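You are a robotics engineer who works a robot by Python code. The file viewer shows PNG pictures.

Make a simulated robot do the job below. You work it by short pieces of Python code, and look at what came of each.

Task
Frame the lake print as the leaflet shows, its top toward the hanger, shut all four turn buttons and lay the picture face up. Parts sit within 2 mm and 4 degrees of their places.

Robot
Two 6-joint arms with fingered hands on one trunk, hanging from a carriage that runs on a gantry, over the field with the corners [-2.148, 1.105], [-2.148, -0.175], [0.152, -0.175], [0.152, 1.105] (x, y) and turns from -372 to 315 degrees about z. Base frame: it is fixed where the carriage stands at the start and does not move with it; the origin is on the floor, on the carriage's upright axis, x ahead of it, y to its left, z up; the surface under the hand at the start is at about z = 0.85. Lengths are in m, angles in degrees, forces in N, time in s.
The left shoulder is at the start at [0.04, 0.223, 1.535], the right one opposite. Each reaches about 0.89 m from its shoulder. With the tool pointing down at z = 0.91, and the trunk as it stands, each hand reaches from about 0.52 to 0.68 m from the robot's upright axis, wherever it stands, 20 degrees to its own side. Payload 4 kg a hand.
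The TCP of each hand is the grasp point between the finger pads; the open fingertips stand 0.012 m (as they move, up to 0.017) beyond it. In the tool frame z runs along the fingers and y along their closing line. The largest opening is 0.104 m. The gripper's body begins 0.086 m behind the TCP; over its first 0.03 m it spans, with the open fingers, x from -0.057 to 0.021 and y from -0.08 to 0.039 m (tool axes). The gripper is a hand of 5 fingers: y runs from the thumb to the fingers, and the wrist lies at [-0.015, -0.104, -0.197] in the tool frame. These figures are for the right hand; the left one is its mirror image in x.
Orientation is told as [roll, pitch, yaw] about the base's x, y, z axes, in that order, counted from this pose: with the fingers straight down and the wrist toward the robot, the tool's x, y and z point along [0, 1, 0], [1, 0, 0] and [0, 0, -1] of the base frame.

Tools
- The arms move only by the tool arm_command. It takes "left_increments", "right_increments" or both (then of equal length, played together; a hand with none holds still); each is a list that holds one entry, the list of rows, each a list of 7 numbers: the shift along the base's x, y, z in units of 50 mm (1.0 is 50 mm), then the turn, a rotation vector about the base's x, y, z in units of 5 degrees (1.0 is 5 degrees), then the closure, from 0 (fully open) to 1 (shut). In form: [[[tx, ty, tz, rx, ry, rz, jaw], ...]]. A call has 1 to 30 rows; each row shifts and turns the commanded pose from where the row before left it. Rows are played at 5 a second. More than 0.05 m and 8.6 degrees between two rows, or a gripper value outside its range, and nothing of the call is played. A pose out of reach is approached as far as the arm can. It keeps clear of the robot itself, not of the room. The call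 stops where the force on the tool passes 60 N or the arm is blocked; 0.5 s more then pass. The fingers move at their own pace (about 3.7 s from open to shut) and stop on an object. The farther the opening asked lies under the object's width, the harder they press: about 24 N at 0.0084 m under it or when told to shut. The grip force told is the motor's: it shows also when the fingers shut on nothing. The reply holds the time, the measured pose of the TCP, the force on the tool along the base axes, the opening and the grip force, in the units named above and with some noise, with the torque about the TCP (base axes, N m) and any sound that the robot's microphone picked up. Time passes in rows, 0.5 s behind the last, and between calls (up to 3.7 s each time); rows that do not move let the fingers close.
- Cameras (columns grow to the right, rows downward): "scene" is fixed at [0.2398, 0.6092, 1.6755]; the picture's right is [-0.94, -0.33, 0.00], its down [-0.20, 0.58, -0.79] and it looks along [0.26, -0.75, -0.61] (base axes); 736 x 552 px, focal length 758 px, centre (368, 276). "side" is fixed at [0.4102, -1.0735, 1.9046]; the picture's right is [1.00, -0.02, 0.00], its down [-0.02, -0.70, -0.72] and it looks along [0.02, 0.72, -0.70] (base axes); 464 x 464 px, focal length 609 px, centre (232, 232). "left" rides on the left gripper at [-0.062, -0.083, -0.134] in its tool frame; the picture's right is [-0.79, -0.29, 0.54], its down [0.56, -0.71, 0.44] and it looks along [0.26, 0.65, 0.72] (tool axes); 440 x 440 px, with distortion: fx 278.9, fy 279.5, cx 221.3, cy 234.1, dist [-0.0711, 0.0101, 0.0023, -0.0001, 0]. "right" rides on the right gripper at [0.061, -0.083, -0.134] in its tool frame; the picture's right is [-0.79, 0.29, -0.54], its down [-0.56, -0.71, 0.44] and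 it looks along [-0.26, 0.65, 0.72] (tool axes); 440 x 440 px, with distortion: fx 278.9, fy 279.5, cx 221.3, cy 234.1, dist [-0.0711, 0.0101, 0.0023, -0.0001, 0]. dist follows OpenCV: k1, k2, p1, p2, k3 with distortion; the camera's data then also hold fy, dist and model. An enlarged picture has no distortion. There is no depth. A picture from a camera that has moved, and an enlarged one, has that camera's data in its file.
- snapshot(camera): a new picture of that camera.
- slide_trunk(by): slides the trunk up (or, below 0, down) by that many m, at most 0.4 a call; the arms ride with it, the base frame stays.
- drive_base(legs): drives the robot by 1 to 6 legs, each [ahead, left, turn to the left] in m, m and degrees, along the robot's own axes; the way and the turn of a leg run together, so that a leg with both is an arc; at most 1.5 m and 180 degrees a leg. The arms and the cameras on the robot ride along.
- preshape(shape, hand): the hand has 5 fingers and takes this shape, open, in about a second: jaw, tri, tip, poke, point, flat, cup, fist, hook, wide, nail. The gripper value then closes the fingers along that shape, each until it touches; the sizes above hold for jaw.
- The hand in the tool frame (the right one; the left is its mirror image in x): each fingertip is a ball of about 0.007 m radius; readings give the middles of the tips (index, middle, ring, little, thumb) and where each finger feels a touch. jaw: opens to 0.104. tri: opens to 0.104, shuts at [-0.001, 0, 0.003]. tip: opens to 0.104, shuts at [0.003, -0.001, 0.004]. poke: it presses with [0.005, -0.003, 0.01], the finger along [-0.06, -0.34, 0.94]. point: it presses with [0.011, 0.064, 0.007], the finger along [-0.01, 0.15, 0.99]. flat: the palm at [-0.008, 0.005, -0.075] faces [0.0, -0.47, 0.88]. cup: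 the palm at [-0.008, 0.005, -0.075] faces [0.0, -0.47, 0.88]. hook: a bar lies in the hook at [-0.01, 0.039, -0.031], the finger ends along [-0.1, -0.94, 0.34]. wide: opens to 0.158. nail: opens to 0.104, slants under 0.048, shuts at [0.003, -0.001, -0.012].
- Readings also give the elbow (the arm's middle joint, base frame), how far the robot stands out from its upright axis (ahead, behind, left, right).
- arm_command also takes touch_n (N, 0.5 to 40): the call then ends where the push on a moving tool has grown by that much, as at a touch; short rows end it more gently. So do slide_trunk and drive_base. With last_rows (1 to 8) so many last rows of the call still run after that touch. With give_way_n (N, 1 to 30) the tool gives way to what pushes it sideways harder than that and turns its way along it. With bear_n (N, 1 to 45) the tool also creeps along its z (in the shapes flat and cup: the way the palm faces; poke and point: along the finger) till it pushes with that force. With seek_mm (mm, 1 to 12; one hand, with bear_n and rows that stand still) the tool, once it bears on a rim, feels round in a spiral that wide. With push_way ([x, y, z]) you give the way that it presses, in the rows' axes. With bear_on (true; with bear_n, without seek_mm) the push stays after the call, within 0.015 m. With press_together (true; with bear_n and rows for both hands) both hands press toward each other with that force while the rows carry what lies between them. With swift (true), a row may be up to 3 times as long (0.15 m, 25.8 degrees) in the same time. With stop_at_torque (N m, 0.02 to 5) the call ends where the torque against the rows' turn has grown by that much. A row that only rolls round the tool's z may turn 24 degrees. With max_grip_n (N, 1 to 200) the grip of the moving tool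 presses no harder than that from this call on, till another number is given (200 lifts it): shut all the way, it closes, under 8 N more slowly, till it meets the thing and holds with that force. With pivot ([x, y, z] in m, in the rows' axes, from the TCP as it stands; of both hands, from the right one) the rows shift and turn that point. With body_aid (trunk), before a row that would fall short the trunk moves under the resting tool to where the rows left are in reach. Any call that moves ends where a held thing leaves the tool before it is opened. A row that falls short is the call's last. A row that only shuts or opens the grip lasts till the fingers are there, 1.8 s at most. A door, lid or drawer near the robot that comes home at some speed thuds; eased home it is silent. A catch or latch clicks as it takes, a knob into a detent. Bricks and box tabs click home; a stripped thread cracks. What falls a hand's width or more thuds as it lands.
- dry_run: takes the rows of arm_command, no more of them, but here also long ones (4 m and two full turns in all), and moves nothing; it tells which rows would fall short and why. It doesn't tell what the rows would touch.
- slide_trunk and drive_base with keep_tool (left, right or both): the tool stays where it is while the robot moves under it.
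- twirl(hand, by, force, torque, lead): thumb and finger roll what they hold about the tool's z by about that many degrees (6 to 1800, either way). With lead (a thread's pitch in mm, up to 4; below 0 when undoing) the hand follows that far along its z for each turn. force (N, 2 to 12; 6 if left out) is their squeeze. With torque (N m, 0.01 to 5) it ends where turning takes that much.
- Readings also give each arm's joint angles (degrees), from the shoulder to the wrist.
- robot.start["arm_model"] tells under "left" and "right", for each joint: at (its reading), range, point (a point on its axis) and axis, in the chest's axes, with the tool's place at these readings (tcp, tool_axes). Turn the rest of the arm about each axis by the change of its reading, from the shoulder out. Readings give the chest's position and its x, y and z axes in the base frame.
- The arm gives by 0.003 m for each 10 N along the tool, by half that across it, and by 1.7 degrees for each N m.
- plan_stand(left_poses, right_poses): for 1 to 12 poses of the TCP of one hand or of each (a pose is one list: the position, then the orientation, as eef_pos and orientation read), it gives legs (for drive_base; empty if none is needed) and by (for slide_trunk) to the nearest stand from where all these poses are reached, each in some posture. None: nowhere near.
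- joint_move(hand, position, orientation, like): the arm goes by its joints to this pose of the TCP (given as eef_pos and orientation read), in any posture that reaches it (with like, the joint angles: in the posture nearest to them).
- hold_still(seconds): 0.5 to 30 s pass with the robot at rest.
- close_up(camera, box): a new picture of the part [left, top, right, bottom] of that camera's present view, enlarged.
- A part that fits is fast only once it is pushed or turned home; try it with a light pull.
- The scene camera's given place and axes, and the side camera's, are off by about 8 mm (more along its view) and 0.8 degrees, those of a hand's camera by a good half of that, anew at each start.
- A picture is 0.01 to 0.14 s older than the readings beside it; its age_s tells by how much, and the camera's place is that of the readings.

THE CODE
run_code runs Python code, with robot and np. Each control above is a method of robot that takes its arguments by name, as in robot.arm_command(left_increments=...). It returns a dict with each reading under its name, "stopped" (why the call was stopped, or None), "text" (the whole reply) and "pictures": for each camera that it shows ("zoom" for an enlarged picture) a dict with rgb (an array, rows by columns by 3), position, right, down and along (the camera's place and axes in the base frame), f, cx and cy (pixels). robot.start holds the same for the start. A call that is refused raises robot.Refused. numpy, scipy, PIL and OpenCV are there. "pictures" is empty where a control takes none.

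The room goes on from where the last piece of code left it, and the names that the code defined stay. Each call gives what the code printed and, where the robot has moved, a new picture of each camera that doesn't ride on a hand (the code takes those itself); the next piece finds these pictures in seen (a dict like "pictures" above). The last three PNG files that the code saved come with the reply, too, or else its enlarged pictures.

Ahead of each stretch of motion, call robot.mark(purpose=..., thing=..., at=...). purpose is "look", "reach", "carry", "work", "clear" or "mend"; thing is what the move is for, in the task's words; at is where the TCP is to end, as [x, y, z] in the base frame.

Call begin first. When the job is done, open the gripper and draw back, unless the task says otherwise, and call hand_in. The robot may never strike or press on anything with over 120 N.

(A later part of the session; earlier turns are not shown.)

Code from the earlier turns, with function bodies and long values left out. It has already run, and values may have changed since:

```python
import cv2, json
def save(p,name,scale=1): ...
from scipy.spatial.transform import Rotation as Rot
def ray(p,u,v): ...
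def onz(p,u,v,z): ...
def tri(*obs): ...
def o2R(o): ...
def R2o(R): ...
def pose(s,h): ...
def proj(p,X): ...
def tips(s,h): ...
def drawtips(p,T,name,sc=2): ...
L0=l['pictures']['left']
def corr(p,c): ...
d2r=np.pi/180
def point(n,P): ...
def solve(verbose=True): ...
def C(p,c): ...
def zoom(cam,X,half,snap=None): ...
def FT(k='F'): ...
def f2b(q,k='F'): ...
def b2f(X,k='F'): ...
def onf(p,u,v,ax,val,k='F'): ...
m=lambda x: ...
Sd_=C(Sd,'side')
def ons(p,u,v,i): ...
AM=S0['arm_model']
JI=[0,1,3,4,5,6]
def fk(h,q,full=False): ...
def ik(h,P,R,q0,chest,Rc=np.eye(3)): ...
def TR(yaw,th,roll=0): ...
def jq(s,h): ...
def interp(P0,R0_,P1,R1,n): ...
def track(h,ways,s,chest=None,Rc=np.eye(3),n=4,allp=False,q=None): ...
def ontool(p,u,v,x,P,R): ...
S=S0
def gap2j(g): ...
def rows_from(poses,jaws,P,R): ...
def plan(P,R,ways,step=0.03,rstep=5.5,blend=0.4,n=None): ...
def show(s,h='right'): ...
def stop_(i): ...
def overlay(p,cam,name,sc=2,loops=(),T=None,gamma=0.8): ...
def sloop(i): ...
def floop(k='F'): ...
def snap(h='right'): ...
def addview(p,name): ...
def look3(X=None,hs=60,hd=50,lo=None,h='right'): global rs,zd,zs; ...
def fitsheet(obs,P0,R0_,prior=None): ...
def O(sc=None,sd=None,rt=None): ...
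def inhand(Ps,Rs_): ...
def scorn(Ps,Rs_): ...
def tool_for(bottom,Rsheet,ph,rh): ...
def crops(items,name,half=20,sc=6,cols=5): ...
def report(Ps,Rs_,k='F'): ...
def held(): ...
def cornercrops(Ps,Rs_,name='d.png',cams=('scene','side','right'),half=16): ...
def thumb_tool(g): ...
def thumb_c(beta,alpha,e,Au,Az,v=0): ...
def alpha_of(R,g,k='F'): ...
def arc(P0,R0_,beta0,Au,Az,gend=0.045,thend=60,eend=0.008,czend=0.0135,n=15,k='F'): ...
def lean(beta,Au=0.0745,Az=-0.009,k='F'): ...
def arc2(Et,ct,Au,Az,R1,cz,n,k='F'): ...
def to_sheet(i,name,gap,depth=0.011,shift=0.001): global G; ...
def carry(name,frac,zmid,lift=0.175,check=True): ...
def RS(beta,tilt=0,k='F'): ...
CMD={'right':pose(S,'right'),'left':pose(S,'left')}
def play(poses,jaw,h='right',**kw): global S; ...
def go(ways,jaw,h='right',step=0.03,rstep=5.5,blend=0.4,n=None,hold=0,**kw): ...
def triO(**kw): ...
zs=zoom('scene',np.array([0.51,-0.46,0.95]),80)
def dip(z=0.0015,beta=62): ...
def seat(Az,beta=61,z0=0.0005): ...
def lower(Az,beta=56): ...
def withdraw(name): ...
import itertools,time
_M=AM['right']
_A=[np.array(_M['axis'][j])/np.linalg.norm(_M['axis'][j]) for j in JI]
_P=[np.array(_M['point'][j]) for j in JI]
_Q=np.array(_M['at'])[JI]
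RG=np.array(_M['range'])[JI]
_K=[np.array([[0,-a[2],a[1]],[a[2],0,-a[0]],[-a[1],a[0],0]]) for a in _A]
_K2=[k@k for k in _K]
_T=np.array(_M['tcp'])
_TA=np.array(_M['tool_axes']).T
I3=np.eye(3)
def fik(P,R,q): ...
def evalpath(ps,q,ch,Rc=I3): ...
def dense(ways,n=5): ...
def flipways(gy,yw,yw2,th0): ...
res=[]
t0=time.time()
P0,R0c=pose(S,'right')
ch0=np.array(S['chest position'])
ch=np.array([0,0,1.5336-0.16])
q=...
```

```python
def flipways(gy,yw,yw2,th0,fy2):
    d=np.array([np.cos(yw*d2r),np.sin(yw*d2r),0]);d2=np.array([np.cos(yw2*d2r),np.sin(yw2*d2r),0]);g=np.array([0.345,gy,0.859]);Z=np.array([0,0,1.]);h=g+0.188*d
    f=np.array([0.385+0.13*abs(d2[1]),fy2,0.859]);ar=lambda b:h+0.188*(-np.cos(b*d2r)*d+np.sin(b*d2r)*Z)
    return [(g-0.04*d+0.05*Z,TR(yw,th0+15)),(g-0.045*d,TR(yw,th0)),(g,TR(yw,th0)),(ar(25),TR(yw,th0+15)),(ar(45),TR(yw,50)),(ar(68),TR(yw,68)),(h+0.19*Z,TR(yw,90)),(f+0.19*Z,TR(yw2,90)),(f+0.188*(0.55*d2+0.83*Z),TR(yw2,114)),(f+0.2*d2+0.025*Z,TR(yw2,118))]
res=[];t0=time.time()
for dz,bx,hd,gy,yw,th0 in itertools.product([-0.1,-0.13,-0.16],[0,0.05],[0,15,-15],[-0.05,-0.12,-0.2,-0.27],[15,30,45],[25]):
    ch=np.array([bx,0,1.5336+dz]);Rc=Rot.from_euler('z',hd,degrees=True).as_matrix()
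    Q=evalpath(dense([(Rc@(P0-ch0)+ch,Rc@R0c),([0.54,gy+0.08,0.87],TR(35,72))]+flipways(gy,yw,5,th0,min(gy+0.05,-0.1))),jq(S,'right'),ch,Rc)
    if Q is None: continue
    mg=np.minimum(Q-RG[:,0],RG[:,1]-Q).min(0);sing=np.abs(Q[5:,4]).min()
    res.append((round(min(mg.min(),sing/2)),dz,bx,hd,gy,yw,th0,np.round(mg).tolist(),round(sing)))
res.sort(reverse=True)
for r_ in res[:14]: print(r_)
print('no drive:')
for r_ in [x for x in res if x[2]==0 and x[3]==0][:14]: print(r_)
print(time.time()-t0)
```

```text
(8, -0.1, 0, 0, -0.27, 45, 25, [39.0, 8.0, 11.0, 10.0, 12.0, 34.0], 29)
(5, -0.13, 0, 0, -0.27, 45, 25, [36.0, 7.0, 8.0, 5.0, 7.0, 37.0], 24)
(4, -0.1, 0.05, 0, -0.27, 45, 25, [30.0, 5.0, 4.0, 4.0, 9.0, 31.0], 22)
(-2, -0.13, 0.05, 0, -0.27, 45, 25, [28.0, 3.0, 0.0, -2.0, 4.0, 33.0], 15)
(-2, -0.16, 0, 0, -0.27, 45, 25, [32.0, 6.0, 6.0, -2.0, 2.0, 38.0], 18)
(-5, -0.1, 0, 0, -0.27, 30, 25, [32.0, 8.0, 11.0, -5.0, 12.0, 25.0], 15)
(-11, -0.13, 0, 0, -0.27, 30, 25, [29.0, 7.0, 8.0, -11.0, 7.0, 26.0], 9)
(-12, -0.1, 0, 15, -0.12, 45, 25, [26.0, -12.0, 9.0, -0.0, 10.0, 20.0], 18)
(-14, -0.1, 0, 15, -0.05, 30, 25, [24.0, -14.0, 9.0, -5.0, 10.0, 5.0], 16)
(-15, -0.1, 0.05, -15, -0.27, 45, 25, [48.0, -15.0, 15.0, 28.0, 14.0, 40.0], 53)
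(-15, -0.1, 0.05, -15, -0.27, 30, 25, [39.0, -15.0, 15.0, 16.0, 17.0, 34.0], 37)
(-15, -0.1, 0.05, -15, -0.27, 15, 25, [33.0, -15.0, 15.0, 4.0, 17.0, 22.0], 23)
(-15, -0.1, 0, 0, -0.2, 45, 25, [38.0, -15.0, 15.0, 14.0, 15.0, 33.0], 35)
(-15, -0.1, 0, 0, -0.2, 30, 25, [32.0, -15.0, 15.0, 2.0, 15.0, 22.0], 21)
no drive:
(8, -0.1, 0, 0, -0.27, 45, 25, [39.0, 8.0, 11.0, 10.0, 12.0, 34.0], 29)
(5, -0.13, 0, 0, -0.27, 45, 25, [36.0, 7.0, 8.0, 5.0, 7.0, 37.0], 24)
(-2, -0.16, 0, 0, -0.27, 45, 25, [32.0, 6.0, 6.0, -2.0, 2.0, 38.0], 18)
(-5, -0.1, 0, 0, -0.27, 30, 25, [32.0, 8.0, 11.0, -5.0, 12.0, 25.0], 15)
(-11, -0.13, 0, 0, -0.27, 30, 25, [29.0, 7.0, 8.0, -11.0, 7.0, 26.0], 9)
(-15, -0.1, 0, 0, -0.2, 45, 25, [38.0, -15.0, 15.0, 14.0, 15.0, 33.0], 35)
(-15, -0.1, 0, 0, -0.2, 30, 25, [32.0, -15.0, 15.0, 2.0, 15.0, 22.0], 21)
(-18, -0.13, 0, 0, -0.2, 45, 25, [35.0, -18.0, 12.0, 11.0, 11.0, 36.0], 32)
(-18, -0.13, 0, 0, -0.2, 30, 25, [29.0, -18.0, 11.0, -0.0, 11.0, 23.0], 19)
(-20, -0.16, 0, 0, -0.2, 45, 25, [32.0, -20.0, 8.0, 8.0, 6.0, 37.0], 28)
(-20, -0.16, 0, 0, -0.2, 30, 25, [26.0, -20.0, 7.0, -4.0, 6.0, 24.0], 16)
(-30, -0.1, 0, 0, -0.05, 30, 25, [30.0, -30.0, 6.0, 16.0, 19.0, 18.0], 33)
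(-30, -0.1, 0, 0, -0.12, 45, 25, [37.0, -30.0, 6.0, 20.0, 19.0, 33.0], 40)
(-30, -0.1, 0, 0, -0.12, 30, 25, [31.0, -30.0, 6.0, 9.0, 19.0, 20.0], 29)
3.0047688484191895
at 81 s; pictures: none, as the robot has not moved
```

```python
print('shade',tri((Sd_,321,77),(C(L0,'left'),152,345)))
res=[];t0=time.time()
btn=[(f2b([-0.1,-0.077,0.012]),TR(26,72)),(f2b([0.02,-0.125,0.012]),TR(26,72)),(f2b([0.1,0.075,0.012]),TR(26,72)),(f2b([-0.02,0.125,0.012]),TR(26,72)),(f2b([0.112,0,0]),TR(26,72))]
for dz,bx,by,hd,yw,yw2 in itertools.product([-0.08,-0.12,-0.16],[0.04,0,-0.05],[0.08,0.14,0.2,0.26],[0,-12],[23],[5,23]):
    th0=20;gy=-0.22
    ch=np.array([bx,by,1.5336+dz]);Rc=Rot.from_euler('z',hd,degrees=True).as_matrix()
    Q=evalpath(dense([(Rc@(P0-ch0)+ch,Rc@R0c)]+btn+[([0.54,gy+0.08,0.87],TR(26,72))]+flipways(gy,yw,yw2,th0,-0.17),4),jq(S,'right'),ch,Rc)
    if Q is None: continue
    mg=np.minimum(Q-RG[:,0],RG[:,1]-Q).min(0);sing=np.abs(Q[4:,4]).min()
    res.append((round(min(mg.min(),sing/1.5)),dz,bx,by,hd,yw,yw2,np.round(mg).tolist(),round(sing),round(Q[:,2].min())))
res.sort(reverse=True)
for r_ in res[:14]: print(r_)
print('no turn:')
for r_ in [x for x in res if x[4]==0][:10]: print(r_)
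print(time.time()-t0)
```

```text
shade (array([0.7436, 0.7226, 0.8596]), [np.float64(3.4), np.float64(3.4)])
(-2, -0.12, 0.04, 0.08, -12, 23, 5, [36.0, -2.0, 11.0, 2.0, 11.0, 27.0], 22, 33)
(-3, -0.12, 0.04, 0.14, -12, 23, 5, [39.0, 8.0, 10.0, -3.0, 9.0, 30.0], 18, 31)
(-5, -0.16, 0.04, 0.08, -12, 23, 23, [32.0, -5.0, 10.0, -5.0, 5.0, 29.0], 18, 24)
(-5, -0.16, 0.04, 0.08, -12, 23, 5, [32.0, -5.0, 8.0, -5.0, 5.0, 29.0], 18, 45)
(-11, -0.16, 0.04, 0.14, -12, 23, 23, [34.0, 6.0, 13.0, -11.0, 3.0, 32.0], 11, 27)
(-11, -0.16, 0.04, 0.14, -12, 23, 5, [34.0, 6.0, 7.0, -11.0, 3.0, 32.0], 11, 44)
(-13, -0.16, 0.04, 0.2, -12, 23, 23, [38.0, 13.0, 18.0, -13.0, 3.0, 35.0], 12, 22)
(-13, -0.16, 0.04, 0.2, -12, 23, 5, [38.0, 16.0, 8.0, -13.0, 3.0, 35.0], 12, 38)
(-79, -0.12, 0.04, 0.14, 0, 23, 23, [23.0, 19.0, 26.0, -79.0, 12.0, -38.0], 3, 40)
(-79, -0.12, 0.04, 0.14, 0, 23, 5, [23.0, 19.0, 13.0, -79.0, 14.0, -22.0], 3, 40)
(-91, -0.16, 0, 0.14, 0, 23, 23, [25.0, 19.0, 30.0, -91.0, 9.0, -39.0], 1, 33)
(-91, -0.16, 0, 0.14, 0, 23, 5, [25.0, 19.0, 16.0, -91.0, 9.0, -25.0], 1, 45)
(-108, -0.16, 0, 0.2, 0, 23, 23, [-34.0, -31.0, 27.0, -108.0, 27.0, -3.0], 2, 29)
no turn:
(-79, -0.12, 0.04, 0.14, 0, 23, 23, [23.0, 19.0, 26.0, -79.0, 12.0, -38.0], 3, 40)
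(-79, -0.12, 0.04, 0.14, 0, 23, 5, [23.0, 19.0, 13.0, -79.0, 14.0, -22.0], 3, 40)
(-91, -0.16, 0, 0.14, 0, 23, 23, [25.0, 19.0, 30.0, -91.0, 9.0, -39.0], 1, 33)
(-91, -0.16, 0, 0.14, 0, 23, 5, [25.0, 19.0, 16.0, -91.0, 9.0, -25.0], 1, 45)
(-108, -0.16, 0, 0.2, 0, 23, 23, [-34.0, -31.0, 27.0, -108.0, 27.0, -3.0], 2, 29)
1.5381531715393066
at 81 s; pictures: none, as the robot has not moved
```

```python
res=[];t0=time.time()
for dz,bx,by,hd,yw in itertools.product([-0.1,-0.14,-0.18],[0.04,0,-0.05],[0,0.08,0.16,0.24],[0,12,24,36],[0,10,23]):
    th0=20;gy=-0.19;yw2=max(yw,0)
    ch=np.array([bx-0.223*np.sin(hd*d2r),by,1.5336+dz]);Rc=Rot.from_euler('z',hd,degrees=True).as_matrix()
    Q=evalpath(dense([(Rc@(P0-ch0)+ch,Rc@R0c)]+btn+[([0.54,gy,0.87],TR(yw,72))]+flipways(gy,yw,yw2,th0,-0.17),4),jq(S,'right'),ch,Rc)
    if Q is None: continue
    mg=np.minimum(Q-RG[:,0],RG[:,1]-Q).min(0);sing=np.abs(Q[4:,4]).min()
    res.append((round(min(mg.min(),sing/1.5)),dz,round(ch[0],2),by,hd,yw,yw2,np.round(mg).tolist(),round(sing),round(Q[:,2].min())))
res.sort(reverse=True)
for r_ in res[:14]: print(r_)
print('no turn:')
for r_ in [x for x in res if x[4]==0][:8]: print(r_)
print(time.time()-t0)
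```

```text
(4, -0.18, np.float64(-0.14), 0, 24, 0, 0, [26.0, 23.0, 8.0, 21.0, 4.0, 7.0], 25, 35)
(2, -0.1, np.float64(0.04), 0.08, 0, 0, 0, [23.0, 9.0, 3.0, 107.0, 8.0, 107.0], 3, 55)
(2, -0.14, np.float64(0.0), 0.08, 0, 0, 0, [24.0, 8.0, 5.0, 109.0, 4.0, 107.0], 3, 51)
(2, -0.14, np.float64(-0.09), 0, 24, 0, 0, [23.0, 23.0, 4.0, 16.0, 6.0, 2.0], 20, 54)
(0, -0.18, np.float64(-0.1), 0, 12, 0, 0, [28.0, 10.0, 12.0, 6.0, 2.0, 0.0], 13, 34)
(-1, -0.18, np.float64(-0.09), 0, 24, 0, 0, [19.0, 23.0, -1.0, 19.0, -0.0, 6.0], 21, 62)
(-2, -0.14, np.float64(0.04), 0.08, 0, 0, 0, [19.0, 6.0, -2.0, 109.0, 1.0, 107.0], 3, 66)
(-2, -0.14, np.float64(-0.05), 0, 24, 0, 0, [18.0, 20.0, -2.0, 15.0, 4.0, 2.0], 16, 65)
(-2, -0.18, np.float64(-0.09), 0, 24, 10, 10, [17.0, 23.0, 1.0, 15.0, 1.0, -2.0], 20, 51)
(-3, -0.1, np.float64(-0.05), 0, 24, 0, 0, [23.0, 20.0, 3.0, 12.0, 10.0, -3.0], 14, 50)
(-3, -0.1, np.float64(-0.09), 0, 24, 0, 0, [27.0, 23.0, 9.0, 13.0, 12.0, -3.0], 18, 42)
(-3, -0.14, np.float64(-0.05), 0, 12, 0, 0, [24.0, 8.0, 7.0, 2.0, 4.0, -3.0], 13, 52)
(-3, -0.18, np.float64(0.0), 0.08, 0, 0, 0, [20.0, 6.0, 1.0, 109.0, -3.0, 107.0], 4, 59)
(-3, -0.18, np.float64(-0.05), 0, 12, 0, 0, [21.0, 6.0, 4.0, 5.0, -3.0, 0.0], 13, 60)
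no turn:
(2, -0.1, np.float64(0.04), 0.08, 0, 0, 0, [23.0, 9.0, 3.0, 107.0, 8.0, 107.0], 3, 55)
(2, -0.14, np.float64(0.0), 0.08, 0, 0, 0, [24.0, 8.0, 5.0, 109.0, 4.0, 107.0], 3, 51)
(-2, -0.14, np.float64(0.04), 0.08, 0, 0, 0, [19.0, 6.0, -2.0, 109.0, 1.0, 107.0], 3, 66)
(-3, -0.18, np.float64(0.0), 0.08, 0, 0, 0, [20.0, 6.0, 1.0, 109.0, -3.0, 107.0], 4, 59)
(-5, -0.1, np.float64(0.04), 0, 0, 23, 23, [26.0, -4.0, 11.0, -5.0, 14.0, 13.0], 14, 29)
(-74, -0.18, np.float64(0.0), 0.16, 0, 10, 10, [19.0, 23.0, 10.0, -74.0, 7.0, -29.0], 7, 45)
(-96, -0.18, np.float64(0.0), 0.16, 0, 23, 23, [22.0, 23.0, 27.0, -96.0, 7.0, -39.0], 2, 37)
4.315907955169678
at 81 s; pictures: none, as the robot has not moved
```

```python
def score(Q,skip=4):
    mg=np.minimum(Q-RG[:,0],RG[:,1]-Q)[skip:].min(0);sing=np.abs(Q[skip:,4]).min()
    return round(min(mg.min(),sing/1.5,Q[skip:,2].min()/2)),np.round(mg).tolist(),round(sing),round(Q[skip:,2].min())
res=[];t0=time.time()
for dz,bx,by,yw,th0 in itertools.product([-0.15,-0.19,-0.23],[-0.1,-0.15,-0.2],[-0.08,0,0.08],[23,30],[20]):
    gy=-0.22;ch=np.array([bx,by,1.5336+dz])
    Q=evalpath(dense([(P0-ch0+ch,R0c),([0.54,gy+0.08,0.87],TR(26,72))]+flipways(gy,yw,10,th0,-0.19)[:8],4),jq(S,'right'),ch)
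    if Q is not None: res.append((score(Q),dz,bx,by,yw))
res.sort(reverse=True)
for r_ in res[:16]: print(r_)
print('lay');res=[]
for dz,bx,by,yw2 in itertools.product([-0.15,-0.19,-0.23],[-0.03,0,0.04],[0,0.08],[5,15]):
    ch=np.array([bx,by,1.5336+dz])
    Q=evalpath(dense([(P0-ch0+ch,R0c)]+flipways(gy,23,yw2,20,-0.19)[7:],4),jq(S,'right'),ch)
    if Q is not None: res.append((score(Q),dz,bx,by,yw2))
res.sort(reverse=True)
for r_ in res[:10]: print(r_)
```

```text
((8, [57.0, 12.0, 36.0, 8.0, 21.0, 37.0], 27, 41), -0.19, -0.2, 0, 30)
((6, [55.0, 12.0, 31.0, 6.0, 16.0, 40.0], 22, 52), -0.23, -0.2, 0, 30)
((5, [51.0, 10.0, 32.0, 5.0, 23.0, 31.0], 26, 52), -0.15, -0.15, 0, 30)
((4, [59.0, 22.0, 38.0, 4.0, 20.0, 39.0], 27, 40), -0.19, -0.2, 0.08, 30)
((3, [53.0, 21.0, 35.0, 3.0, 22.0, 33.0], 25, 37), -0.15, -0.15, 0.08, 30)
((3, [49.0, 10.0, 26.0, 3.0, 16.0, 34.0], 24, 64), -0.19, -0.15, 0, 30)
((2, [54.0, 12.0, 35.0, 2.0, 21.0, 29.0], 18, 41), -0.19, -0.2, 0, 23)
((2, [43.0, 8.0, 24.0, 2.0, 19.0, 29.0], 23, 61), -0.15, -0.1, 0, 30)
((1, [56.0, 22.0, 34.0, 1.0, 15.0, 41.0], 25, 52), -0.23, -0.2, 0.08, 30)
((0, [56.0, -0.0, 32.0, 14.0, 26.0, 35.0], 27, 34), -0.19, -0.2, -0.08, 30)
((0, [53.0, -0.0, 32.0, 8.0, 26.0, 27.0], 22, 34), -0.19, -0.2, -0.08, 23)
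((0, [52.0, 12.0, 30.0, 0.0, 16.0, 31.0], 15, 52), -0.23, -0.2, 0, 23)
((0, [47.0, 9.0, 22.0, 0.0, 10.0, 36.0], 18, 71), -0.23, -0.15, 0, 30)
((-1, [55.0, -1.0, 31.0, 16.0, 20.0, 41.0], 26, 47), -0.23, -0.2, -0.08, 30)
((-1, [53.0, -1.0, 29.0, 10.0, 20.0, 32.0], 20, 47), -0.23, -0.2, -0.08, 23)
((-1, [49.0, 10.0, 31.0, -1.0, 23.0, 24.0], 19, 54), -0.15, -0.15, 0, 23)
lay
((6, [69.0, 21.0, 10.0, 158.0, 6.0, 167.0], 71, 29), -0.15, -0.03, 0.08, 5)
((4, [80.0, 5.0, 13.0, 152.0, 4.0, 150.0], 71, 22), -0.19, -0.03, 0, 15)
((4, [67.0, 18.0, 8.0, 146.0, 4.0, 158.0], 76, 39), -0.15, 0, 0.08, 15)
((3, [71.0, 3.0, 11.0, 151.0, 7.0, 148.0], 74, 34), -0.15, 0, 0, 15)
((3, [64.0, 21.0, 4.0, 158.0, 3.0, 167.0], 80, 48), -0.15, 0, 0.08, 5)
((1, [77.0, 18.0, 10.0, 145.0, 1.0, 159.0], 75, 28), -0.19, -0.03, 0.08, 15)
((1, [77.0, 2.0, 8.0, 149.0, 1.0, 147.0], 82, 45), -0.19, 0, 0, 15)
((1, [59.0, 17.0, 1.0, 145.0, 1.0, 158.0], 84, 58), -0.15, 0.04, 0.08, 15)
((0, [74.0, 21.0, 7.0, 157.0, -0.0, 168.0], 81, 42), -0.19, -0.03, 0.08, 5)
((-1, [65.0, -1.0, 4.0, 147.0, 4.0, 144.0], 82, 54), -0.15, 0.04, 0, 15)
at 81 s; pictures: none, as the robot has not moved
```

```python
def TG(yaw,th,gam): return TR(yaw,th)@Rot.from_euler('y',gam,degrees=True).as_matrix()
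print(R2o(TG(23,0.001,30)),TG(23,0,30)[:,2])
def flipways(gy,yw,yw2,th0,fy2,gam=30):
    d=np.array([np.cos(yw*d2r),np.sin(yw*d2r),0]);d2=np.array([np.cos(yw2*d2r),np.sin(yw2*d2r),0]);g=np.array([0.345,gy,0.859]);Z=np.array([0,0,1.]);h=g+0.188*d
    f=np.array([0.385+0.13*abs(d2[1]),fy2,0.859]);ar=lambda b:h+0.188*(-np.cos(b*d2r)*d+np.sin(b*d2r)*Z);T=lambda a,b:TG(a,b,gam)
    return [(g-0.04*d+0.05*Z,T(yw,th0+15)),(g-0.045*d,T(yw,th0)),(g,T(yw,th0)),(ar(25),T(yw,th0+15)),(ar(45),T(yw,50)),(ar(68),T(yw,68)),(h+0.19*Z,T(yw,90)),(f+0.19*Z,T(yw2,90)),(f+0.188*(0.55*d2+0.83*Z),T(yw2,114)),(f+0.2*d2+0.025*Z,T(yw2,118))]
res=[];t0=time.time()
for dz,bx,by,gam,yw2 in itertools.product([-0.1,-0.14,-0.18],[0,-0.04],[0,0.06,0.12],[20,30,40],[8,23]):
    gy=-0.22;ch=np.array([bx,by,1.5336+dz])
    Q=evalpath(dense([(P0-ch0+ch,R0c),([0.54,gy+0.08,0.87],TR(40,72))]+flipways(gy,23,yw2,15,-0.19,gam),4),jq(S,'right'),ch)
    if Q is not None: res.append((score(Q),dz,bx,by,gam,yw2))
res.sort(reverse=True)
for r_ in res[:14]: print(r_)
print('no drive')
for r_ in [x for x in res if x[2]==0 and x[3]==0][:12]: print(r_)
```

```text
[ 30.    -89.999  23.   ] [ 0.6018  0.7986 -0.    ]
((9, [47.0, 20.0, 10.0, 12.0, 9.0, 46.0], 42, 27), -0.14, 0, 0, 40, 8)
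((7, [41.0, 20.0, 8.0, 7.0, 8.0, 42.0], 31, 41), -0.14, 0, 0, 30, 8)
((6, [42.0, 20.0, 6.0, 7.0, 8.0, 53.0], 36, 52), -0.18, 0, 0, 40, 8)
((2, [44.0, 30.0, 10.0, 2.0, 11.0, 53.0], 36, 42), -0.18, 0, 0.06, 40, 8)
((2, [43.0, 28.0, 10.0, 2.0, 8.0, 42.0], 29, 23), -0.14, 0, 0.06, 30, 8)
((1, [36.0, 20.0, 3.0, 1.0, 2.0, 45.0], 26, 53), -0.18, 0, 0, 30, 8)
((1, [36.0, 19.0, 7.0, 1.0, 5.0, 34.0], 22, 42), -0.14, 0, 0, 20, 8)
((0, [38.0, 19.0, 10.0, -0.0, 3.0, 38.0], 22, 22), -0.18, -0.04, 0, 20, 8)
((-5, [37.0, 29.0, 6.0, -5.0, 5.0, 46.0], 22, 49), -0.18, 0, 0.06, 30, 8)
((-5, [37.0, 25.0, 7.0, -5.0, 5.0, 36.0], 16, 40), -0.14, 0, 0.06, 20, 8)
((-6, [31.0, 19.0, 3.0, -6.0, -1.0, 36.0], 18, 52), -0.18, 0, 0, 20, 8)
((-6, [31.0, 15.0, 10.0, -6.0, -1.0, 36.0], 18, 20), -0.18, 0, 0, 20, 23)
no drive
((9, [47.0, 20.0, 10.0, 12.0, 9.0, 46.0], 42, 27), -0.14, 0, 0, 40, 8)
((7, [41.0, 20.0, 8.0, 7.0, 8.0, 42.0], 31, 41), -0.14, 0, 0, 30, 8)
((6, [42.0, 20.0, 6.0, 7.0, 8.0, 53.0], 36, 52), -0.18, 0, 0, 40, 8)
((1, [36.0, 20.0, 3.0, 1.0, 2.0, 45.0], 26, 53), -0.18, 0, 0, 30, 8)
((1, [36.0, 19.0, 7.0, 1.0, 5.0, 34.0], 22, 42), -0.14, 0, 0, 20, 8)
((-6, [31.0, 19.0, 3.0, -6.0, -1.0, 36.0], 18, 52), -0.18, 0, 0, 20, 8)
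((-6, [31.0, 15.0, 10.0, -6.0, -1.0, 36.0], 18, 20), -0.18, 0, 0, 20, 23)
at 81 s; pictures: none, as the robot has not moved
```

```python
ch=np.array([0,0,1.5336-0.13])
btn=[(P0,R0c),(f2b([-0.1,-0.077,0.012]),TR(30,72)),(f2b([0.02,-0.125,0.012]),TR(30,72)),(f2b([-0.02,0.127,0.012]),TR(58,72)),(f2b([0.1,0.075,0.012]),TR(50,72)),(f2b([0.112,0,0]),TR(45,72)),([0.54,-0.14,0.865],TR(45,72))]
Q=evalpath(dense([(P0-ch0+ch,R0c)]+btn+flipways(-0.22,23,8,20,-0.19,30),4),jq(S,'right'),ch);print(np.round(Q[::4]))
```

```text
[[  -2.    0.   78.   55.  -28.  -65.]
 [  -8.   -3.  105.   32.  -44.  -40.]
 [  -6.   13.  101.   43.  -48.  -38.]
 [  18.    9.   74.   45.  -48.  -46.]
 [   3.  -14.   94.   34.  -70.  -65.]
 [  24.  -11.   65.   35.  -55.  -60.]
 [  31.   -4.   53.   43.  -49.  -63.]
 [   9.   -1.   86.   42.  -58.  -56.]
 [ -26.   35.   87.  154.  -58. -112.]
 [ -10.   24.   51.  153.  -90. -128.]
 [  -5.   22.   49.  149.  -87. -126.]
 [ -22.   33.   93.  147.  -50. -103.]
 [ -22.   36.  117.  107.  -32.  -53.]
 [  -6.   20.  122.   62.  -61.   -8.]
 [  18.    4.  108.   41.  -94.    2.]
 [  -7.   15.  135.   39.  -84.   21.]
 [  22.    2.   99.   29. -106.   19.]
 [  45.   -0.   36.   26.  -73.    3.]]
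at 81 s; pictures: none, as the robot has not moved
```

```python
BT={'-u':(np.array([-0.0886,-0.0585]),-90),'-v':(np.array([0,-0.1144]),0),'+u':(np.array([0.0886,0.0555]),90),'+v':(np.array([0,0.1144]),180)}
robot.mark(purpose='reach',thing='turn button by the hanger',at=list(f2b([-0.102,-0.076,0.012])))
go([(CMD['right'][0]+[0,-0.005,0.016],TR(27,68)),(f2b([-0.102,-0.076,0.05]),TR(30,72))],gap2j(0.04),step=0.02)
S=robot.slide_trunk(by=-0.13,keep_tool='right');show(S);print(S['left_eef_pos'])
S=robot.preshape(shape='poke',hand='right');show(S)
CMD['right']=pose(S,'right');CMD['left']=pose(S,'left')
look3(hs=85,hd=80,X=f2b([-0.03,-0.03,0.02]),lo=[floop()])
```

```text
t 82.9 stopped None | pos [0.4821, -0.2534, 0.917] ori [0.2, -18.1, 30.0] F [0.5, -0.2, -0.1] M [0.0, 0.0, -0.02] gap 0.0419 grip 0.0
   tips [[0.0077, 0.0272, 0.0043], [-0.0103, 0.028, 0.003], [-0.028, 0.0274, 0.0], [-0.049, 0.0286, -0.0119], [-0.0001, -0.0286, 0.0031]] q [-1.8, 11.0, 0.0, 82.0, 55.2, -38.2, -56.5] chest [0.0003, -0.0003, 1.5336]
    {"right joints allow a turn about the tool's z of": [40.0, -130.0]}
   off [ 0.3 -0.6 -0.1] [0.2 0.  0.1]
t 85.4 stopped None | pos [0.482, -0.2523, 0.918] ori [0.1, -18.1, 30.0] F [-0.5, 0.0, -0.4] M [0.0, 0.01, 0.02] gap 0.0419 grip 0.0
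   tips [[0.0077, 0.0272, 0.0043], [-0.0103, 0.028, 0.003], [-0.028, 0.0274, 0.0], [-0.049, 0.0286, -0.0119], [-0.0001, -0.0286, 0.0031]] q [-6.6, 14.3, 0.0, 108.2, 41.2, -51.8, -32.5] chest [0.0002, 0.0, 1.4042]
[0.5928, 0.4237, 0.9864]
t 87.0 stopped None | pos [0.4821, -0.2523, 0.9176] ori [0.1, -18.3, 30.0] F [0.4, -1.7, 0.0] M [-0.05, 0.03, -0.03] gap 0.0 grip 0.0
   tips [[0.0052, 0.0029, 0.0035], [-0.0101, -0.0027, -0.0427], [-0.0262, -0.0068, -0.0519], [-0.0417, -0.0099, -0.0553], [0.0117, -0.0016, -0.0372]] q [-6.6, 14.3, 0.0, 108.1, 41.3, -51.7, -32.6] chest [0.0002, 0.0, 1.4043]
at 87 s; pictures: scene, side, a.png, b.png, c.png
```

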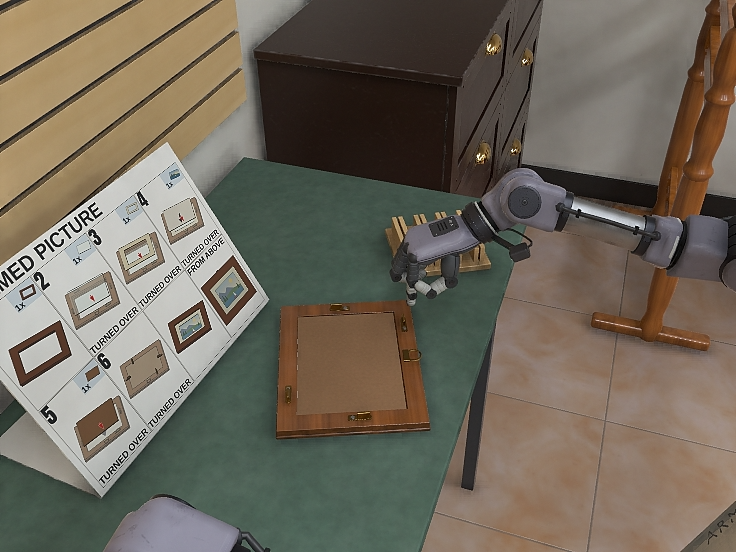

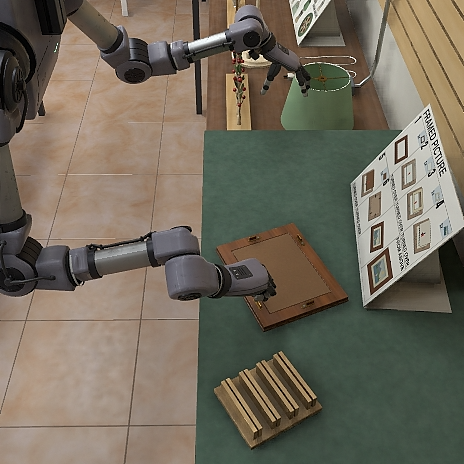

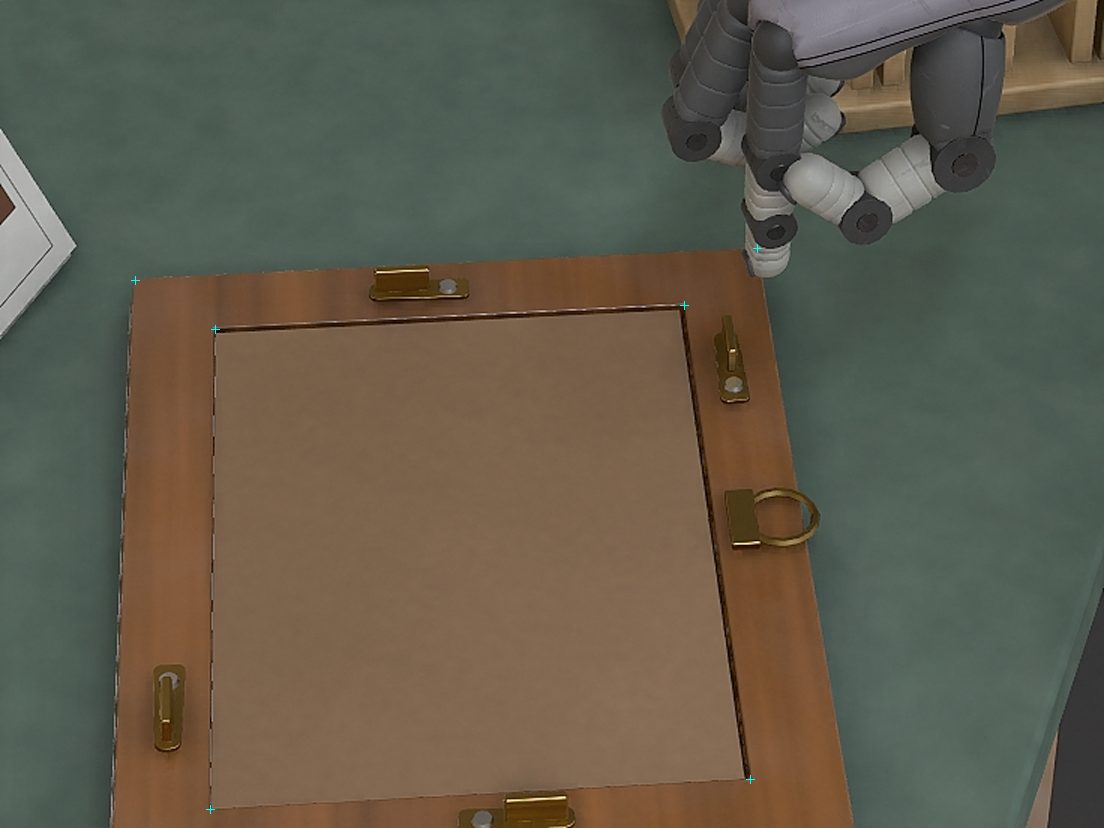

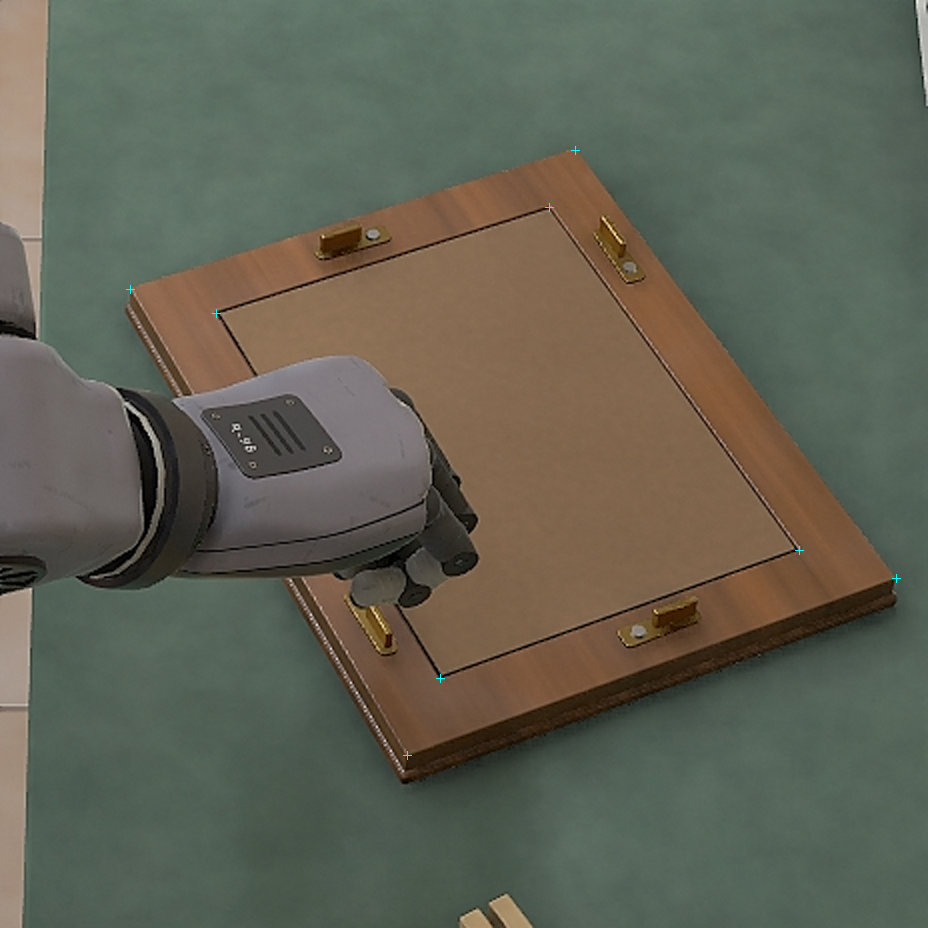

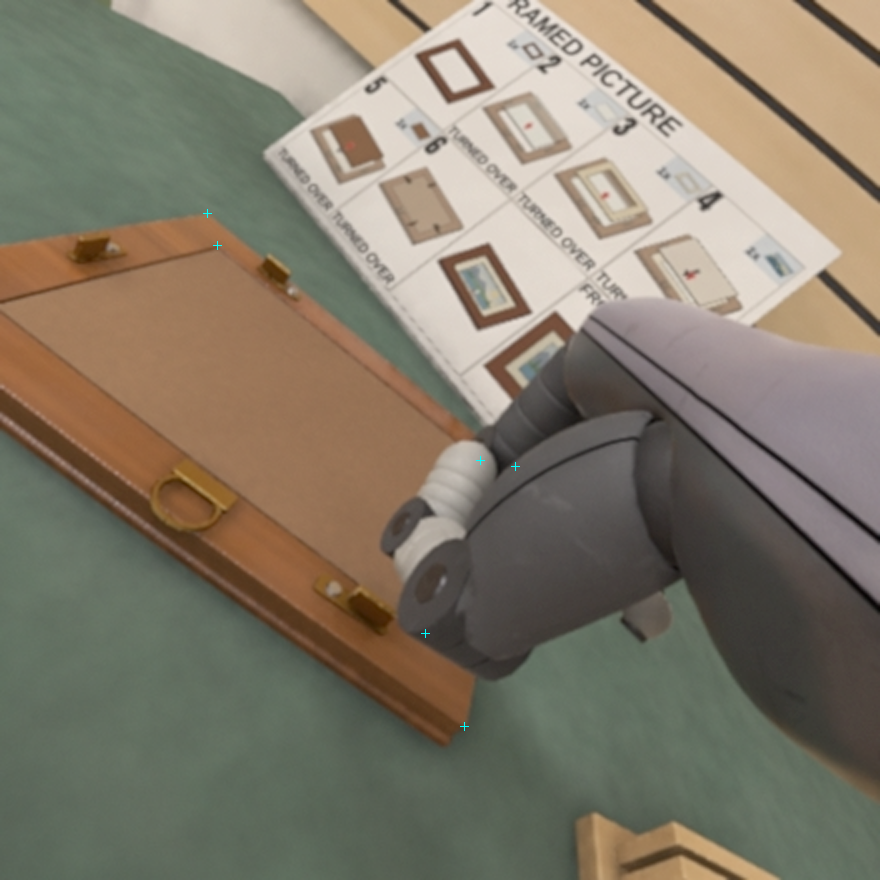

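```python
IT=np.array(S['right_fingertips'][0])
def bpt(b,phi,z=0.0095,rad=0.018):
    c,a0=BT[b];a=(a0+phi)*d2r;return f2b(np.r_[c+np.array([[np.cos(a),-np.sin(a)],[np.sin(a),np.cos(a)]])@[rad,-0.0085],z])
def bpose(b,phi,R,z=0.0095): return bpt(b,phi,z)-R@IT,R
Rb=TR(30,75)
go([bpose('-u',-14,Rb,0.022),bpose('-u',-14,Rb)],0.0,step=0.012)
print(m(b2f(tips(S,'right'))[0]),m(b2f(bpt('-u',-14))))
```

```text
t 88.6 stopped None | pos [0.4792, -0.2578, 0.8783] ori [0.0, -14.9, 30.1] F [-0.3, 0.7, 0.5] M [0.0, 0.02, 0.02] gap 0.0 grip 0.0
   tips [[0.0048, -0.0007, 0.0021], [-0.0103, -0.0041, -0.0466], [-0.0255, -0.0076, -0.0554], [-0.0413, -0.0097, -0.0626], [0.0063, -0.0036, -0.0416]] q [-5.2, 12.6, 0.0, 101.6, 40.4, -51.1, -36.2] chest [0.0002, 0.0, 1.4043]
    {"right joints allow a turn about the tool's z of": [80.0, -110.0]}
   off [-1.9 -0.9 -0.9] [-0.1  0.1  0.1]
[-107.1  -74.8    9. ] [-101.2  -73.9    9.5]
at 89 s; pictures: scene, side
```

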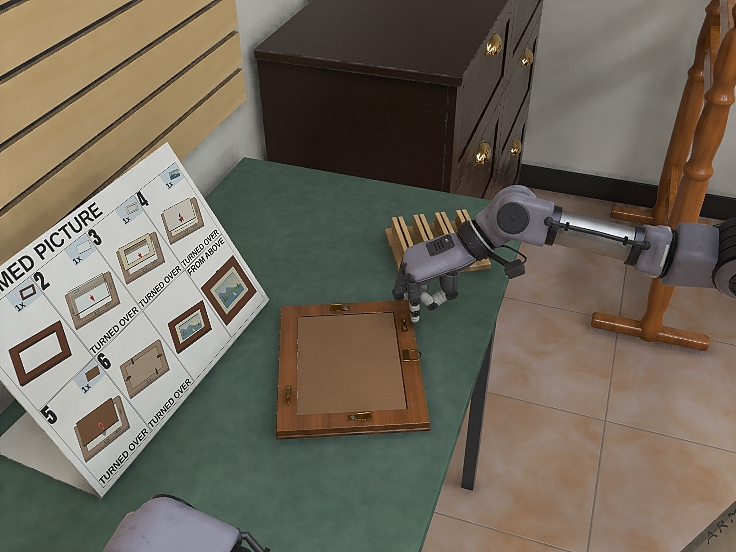

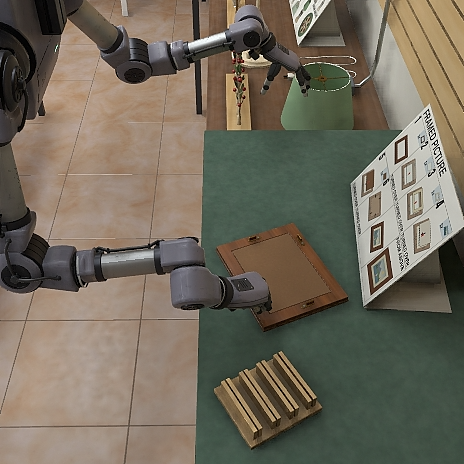

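```python
IT=np.array(S['right_fingertips'][0])
robot.mark(purpose='work',thing='turn button by the hanger',at=list(bpose('-u',90,Rb)[0]))
play([bpose('-u',p,Rb) for p in [-20,-8,4,16,28,40]],0.0)
print(m(b2f(tips(S,'right'))[0]),m(b2f(bpt('-u',40))))
def look1(X,hs=85,lo=None):
    global zs
    zs=zoom('scene',X,hs);overlay(zs,'scene','a.png',1.5,[floop()] if lo is None else lo)
look1(f2b([0,0,0]))
```

```text
t 90.3 stopped None | pos [0.5013, -0.252, 0.8778] ori [-0.1, -14.9, 30.1] F [0.6, -0.7, 0.4] M [-0.02, -0.02, -0.01] gap 0.0 grip 0.1
   tips [[0.0045, -0.0004, 0.0029], [-0.0103, -0.0041, -0.0466], [-0.0255, -0.0076, -0.0554], [-0.0413, -0.0097, -0.0626], [0.0063, -0.0036, -0.0416]] q [-1.3, 10.9, 0.0, 98.0, 39.4, -51.9, -37.1] chest [0.0001, -0.0002, 1.4043]
    {'right_touch': [[0.0096, 0.0068, 0.0037], None, None, None, None], "right joints allow a turn about the tool's z of": [80.0, -140.0]}
   off [-0.7 -0.7 -1. ] [-0.1  0.   0.1]
[-84.  -78.4   7.8] [-83.5 -77.8   9.5]
at 91 s; pictures: scene, side, a.png
```

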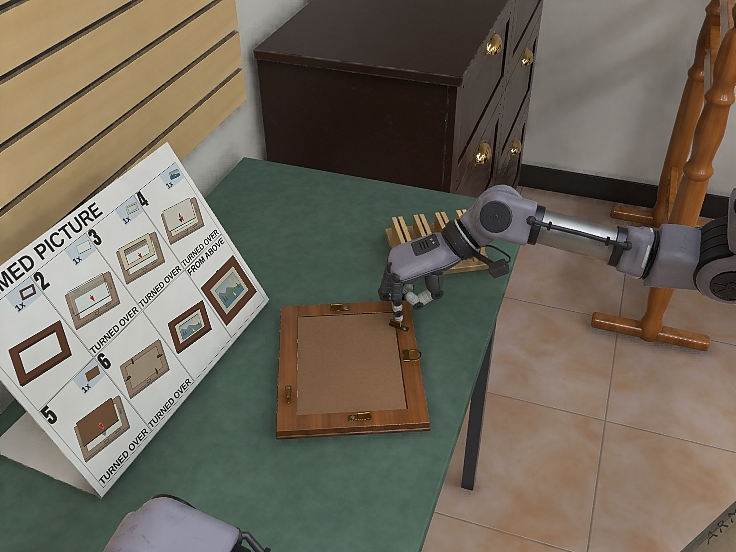

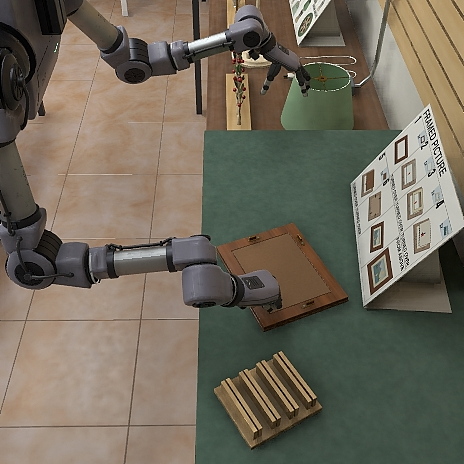

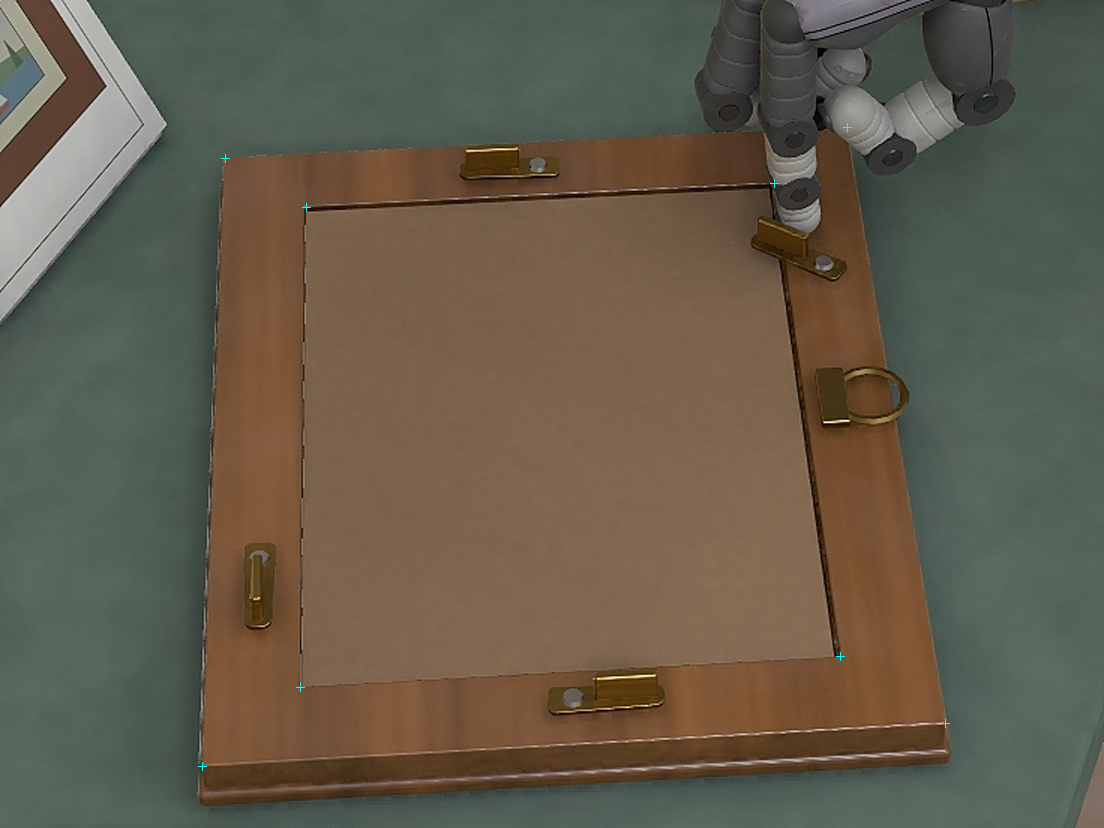

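```python
def ortho(p,cam,c,half,z,res=0.0001):
    n=int(2*half/res);g=(np.arange(n)-n/2+.5)*res;U,V=np.meshgrid(c[0]+g,c[1]-g)
    uv=proj(C(p,cam),f2b(np.c_[U.ravel(),V.ravel(),np.full(n*n,z)])).astype(np.float32)
    im=cv2.remap(p['rgb'],uv[:,0].reshape(n,n),uv[:,1].reshape(n,n),cv2.INTER_CUBIC);return (255*(im/255.)**0.7).astype(np.uint8)
def btnview(bs,name='b.png'):
    rows=[]
    for cam,hf in [('scene',46),('side',39)]:
        t=[]
        for b in bs:
            c,a0=BT[b];p=zoom(cam,f2b(np.r_[c,0]),hf);im=ortho(p,cam,c,0.035,0.002,0.00022);n=len(im)
            for ph_ in (45,60,75,90,105):
                a=(a0+ph_)*d2r;f=lambda r_:(int(n/2+r_*np.cos(a)/0.00022),int(n/2-r_*np.sin(a)/0.00022))
                cv2.line(im,f(0.027),f(0.034),(0,255,255) if ph_==90 else (255,255,255),1)
            cv2.drawMarker(im,(n//2,n//2),(255,0,0),cv2.MARKER_CROSS,9,1);cv2.putText(im,b,(3,15),0,0.5,(255,255,0),1);t.append(im)
        rows.append(np.hstack(t))
    save(np.vstack(rows) if len(bs)>1 else np.hstack(rows),name,1 if len(bs)>2 else 1.5)
btnview(['-u'])
zs=zoom('scene',f2b([-0.08,-0.07,0.02]),46);overlay(zs,'scene','a.png',1.5,[floop()],tips(S,'right'));
```

```text
at 91 s; pictures: b.png, a.png
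```

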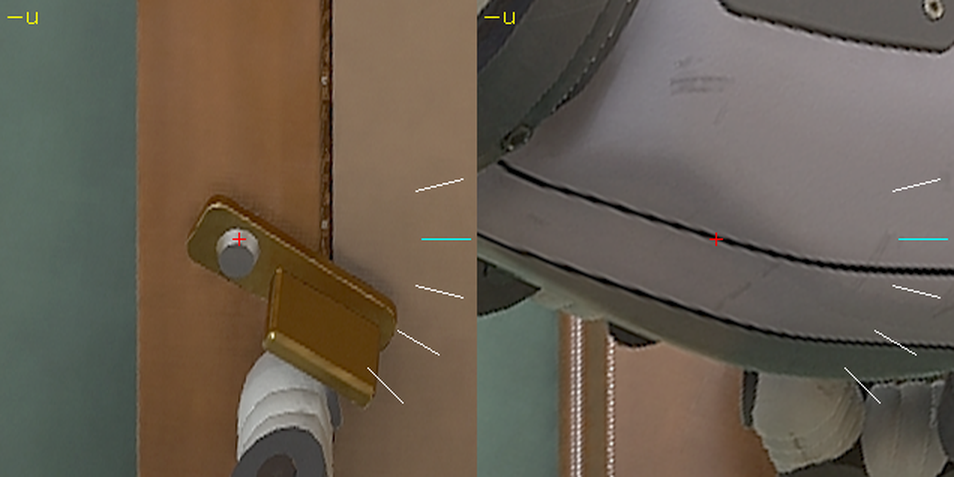

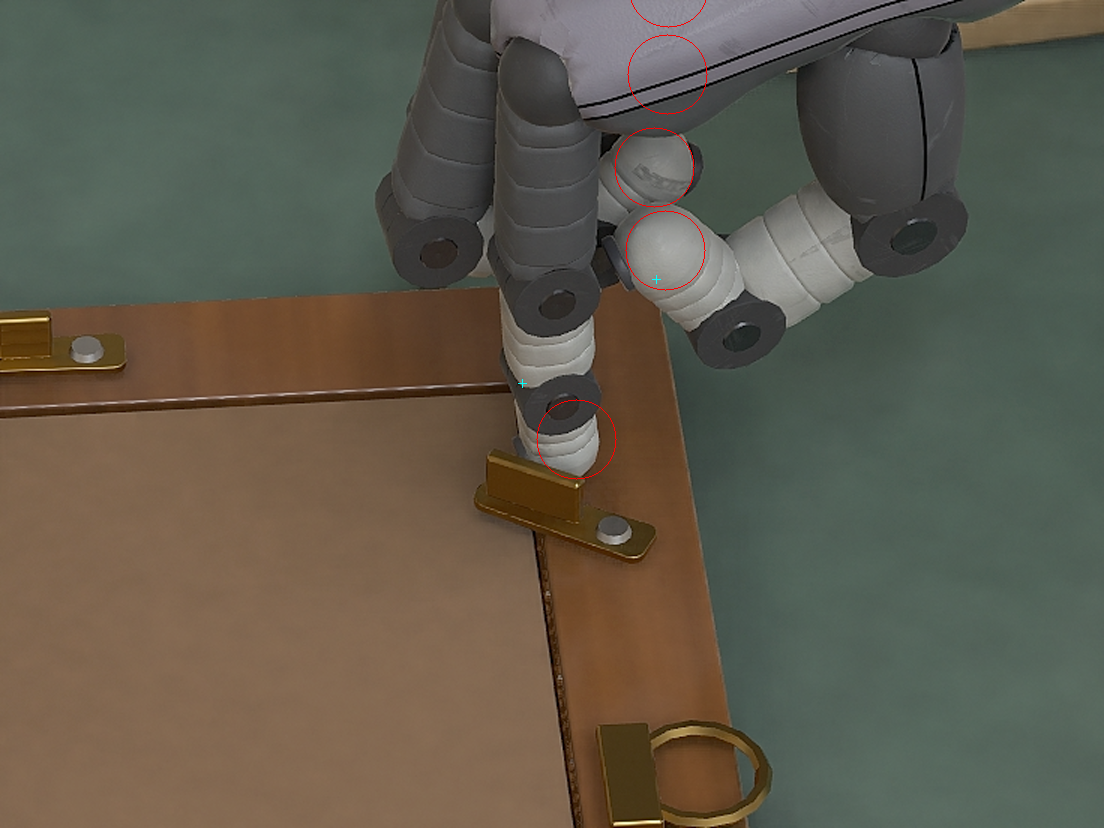

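```python
IT=np.array([0.005,0.0025,0.003])
def bpt(b,phi,z=0.0098,rad=0.018,lat=0.010):
    c,a0=BT[b];a=(a0+phi)*d2r;return f2b(np.r_[c+np.array([[np.cos(a),-np.sin(a)],[np.sin(a),np.cos(a)]])@[rad,-lat],z])
def bpose(b,phi,R,z=0.0098,lat=0.010): return bpt(b,phi,z,lat=lat)-R@IT,R
play([bpose('-u',p,Rb) for p in [62,73,83,90]],0.0)
print(m(b2f(tips(S,'right'))[0]),m(b2f(bpt('-u',90))))
btnview(['-u'])
zs=zoom('scene',f2b([-0.08,-0.07,0.02]),46);overlay(zs,'scene','a.png',1.5,[floop()],tips(S,'right'));
```

```text
t 92.4 stopped None | pos [0.5073, -0.2399, 0.8791] ori [-0.1, -14.9, 30.1] F [-0.1, -1.0, 0.2] M [0.04, 0.03, -0.05] gap 0.0 grip 0.0
   tips [[0.0045, -0.0016, 0.0035], [-0.0103, -0.0041, -0.0466], [-0.0255, -0.0076, -0.0554], [-0.0413, -0.0097, -0.0626], [0.0063, -0.0036, -0.0416]] q [-0.3, 8.7, 0.0, 97.4, 37.3, -52.5, -37.3] chest [0.0002, -0.0002, 1.4043]
    {'right_touch': [[0.0112, 0.0009, 0.0024], None, None, None, None], "right joints allow a turn about the tool's z of": [70.0, -140.0]}
   off [-0.2 -0.4 -0.1] [-0.1  0.   0.1]
[-74.7 -69.7   8.2] [-70.6 -68.5   9.8]
at 92 s; pictures: scene, side, b.png, a.png
```

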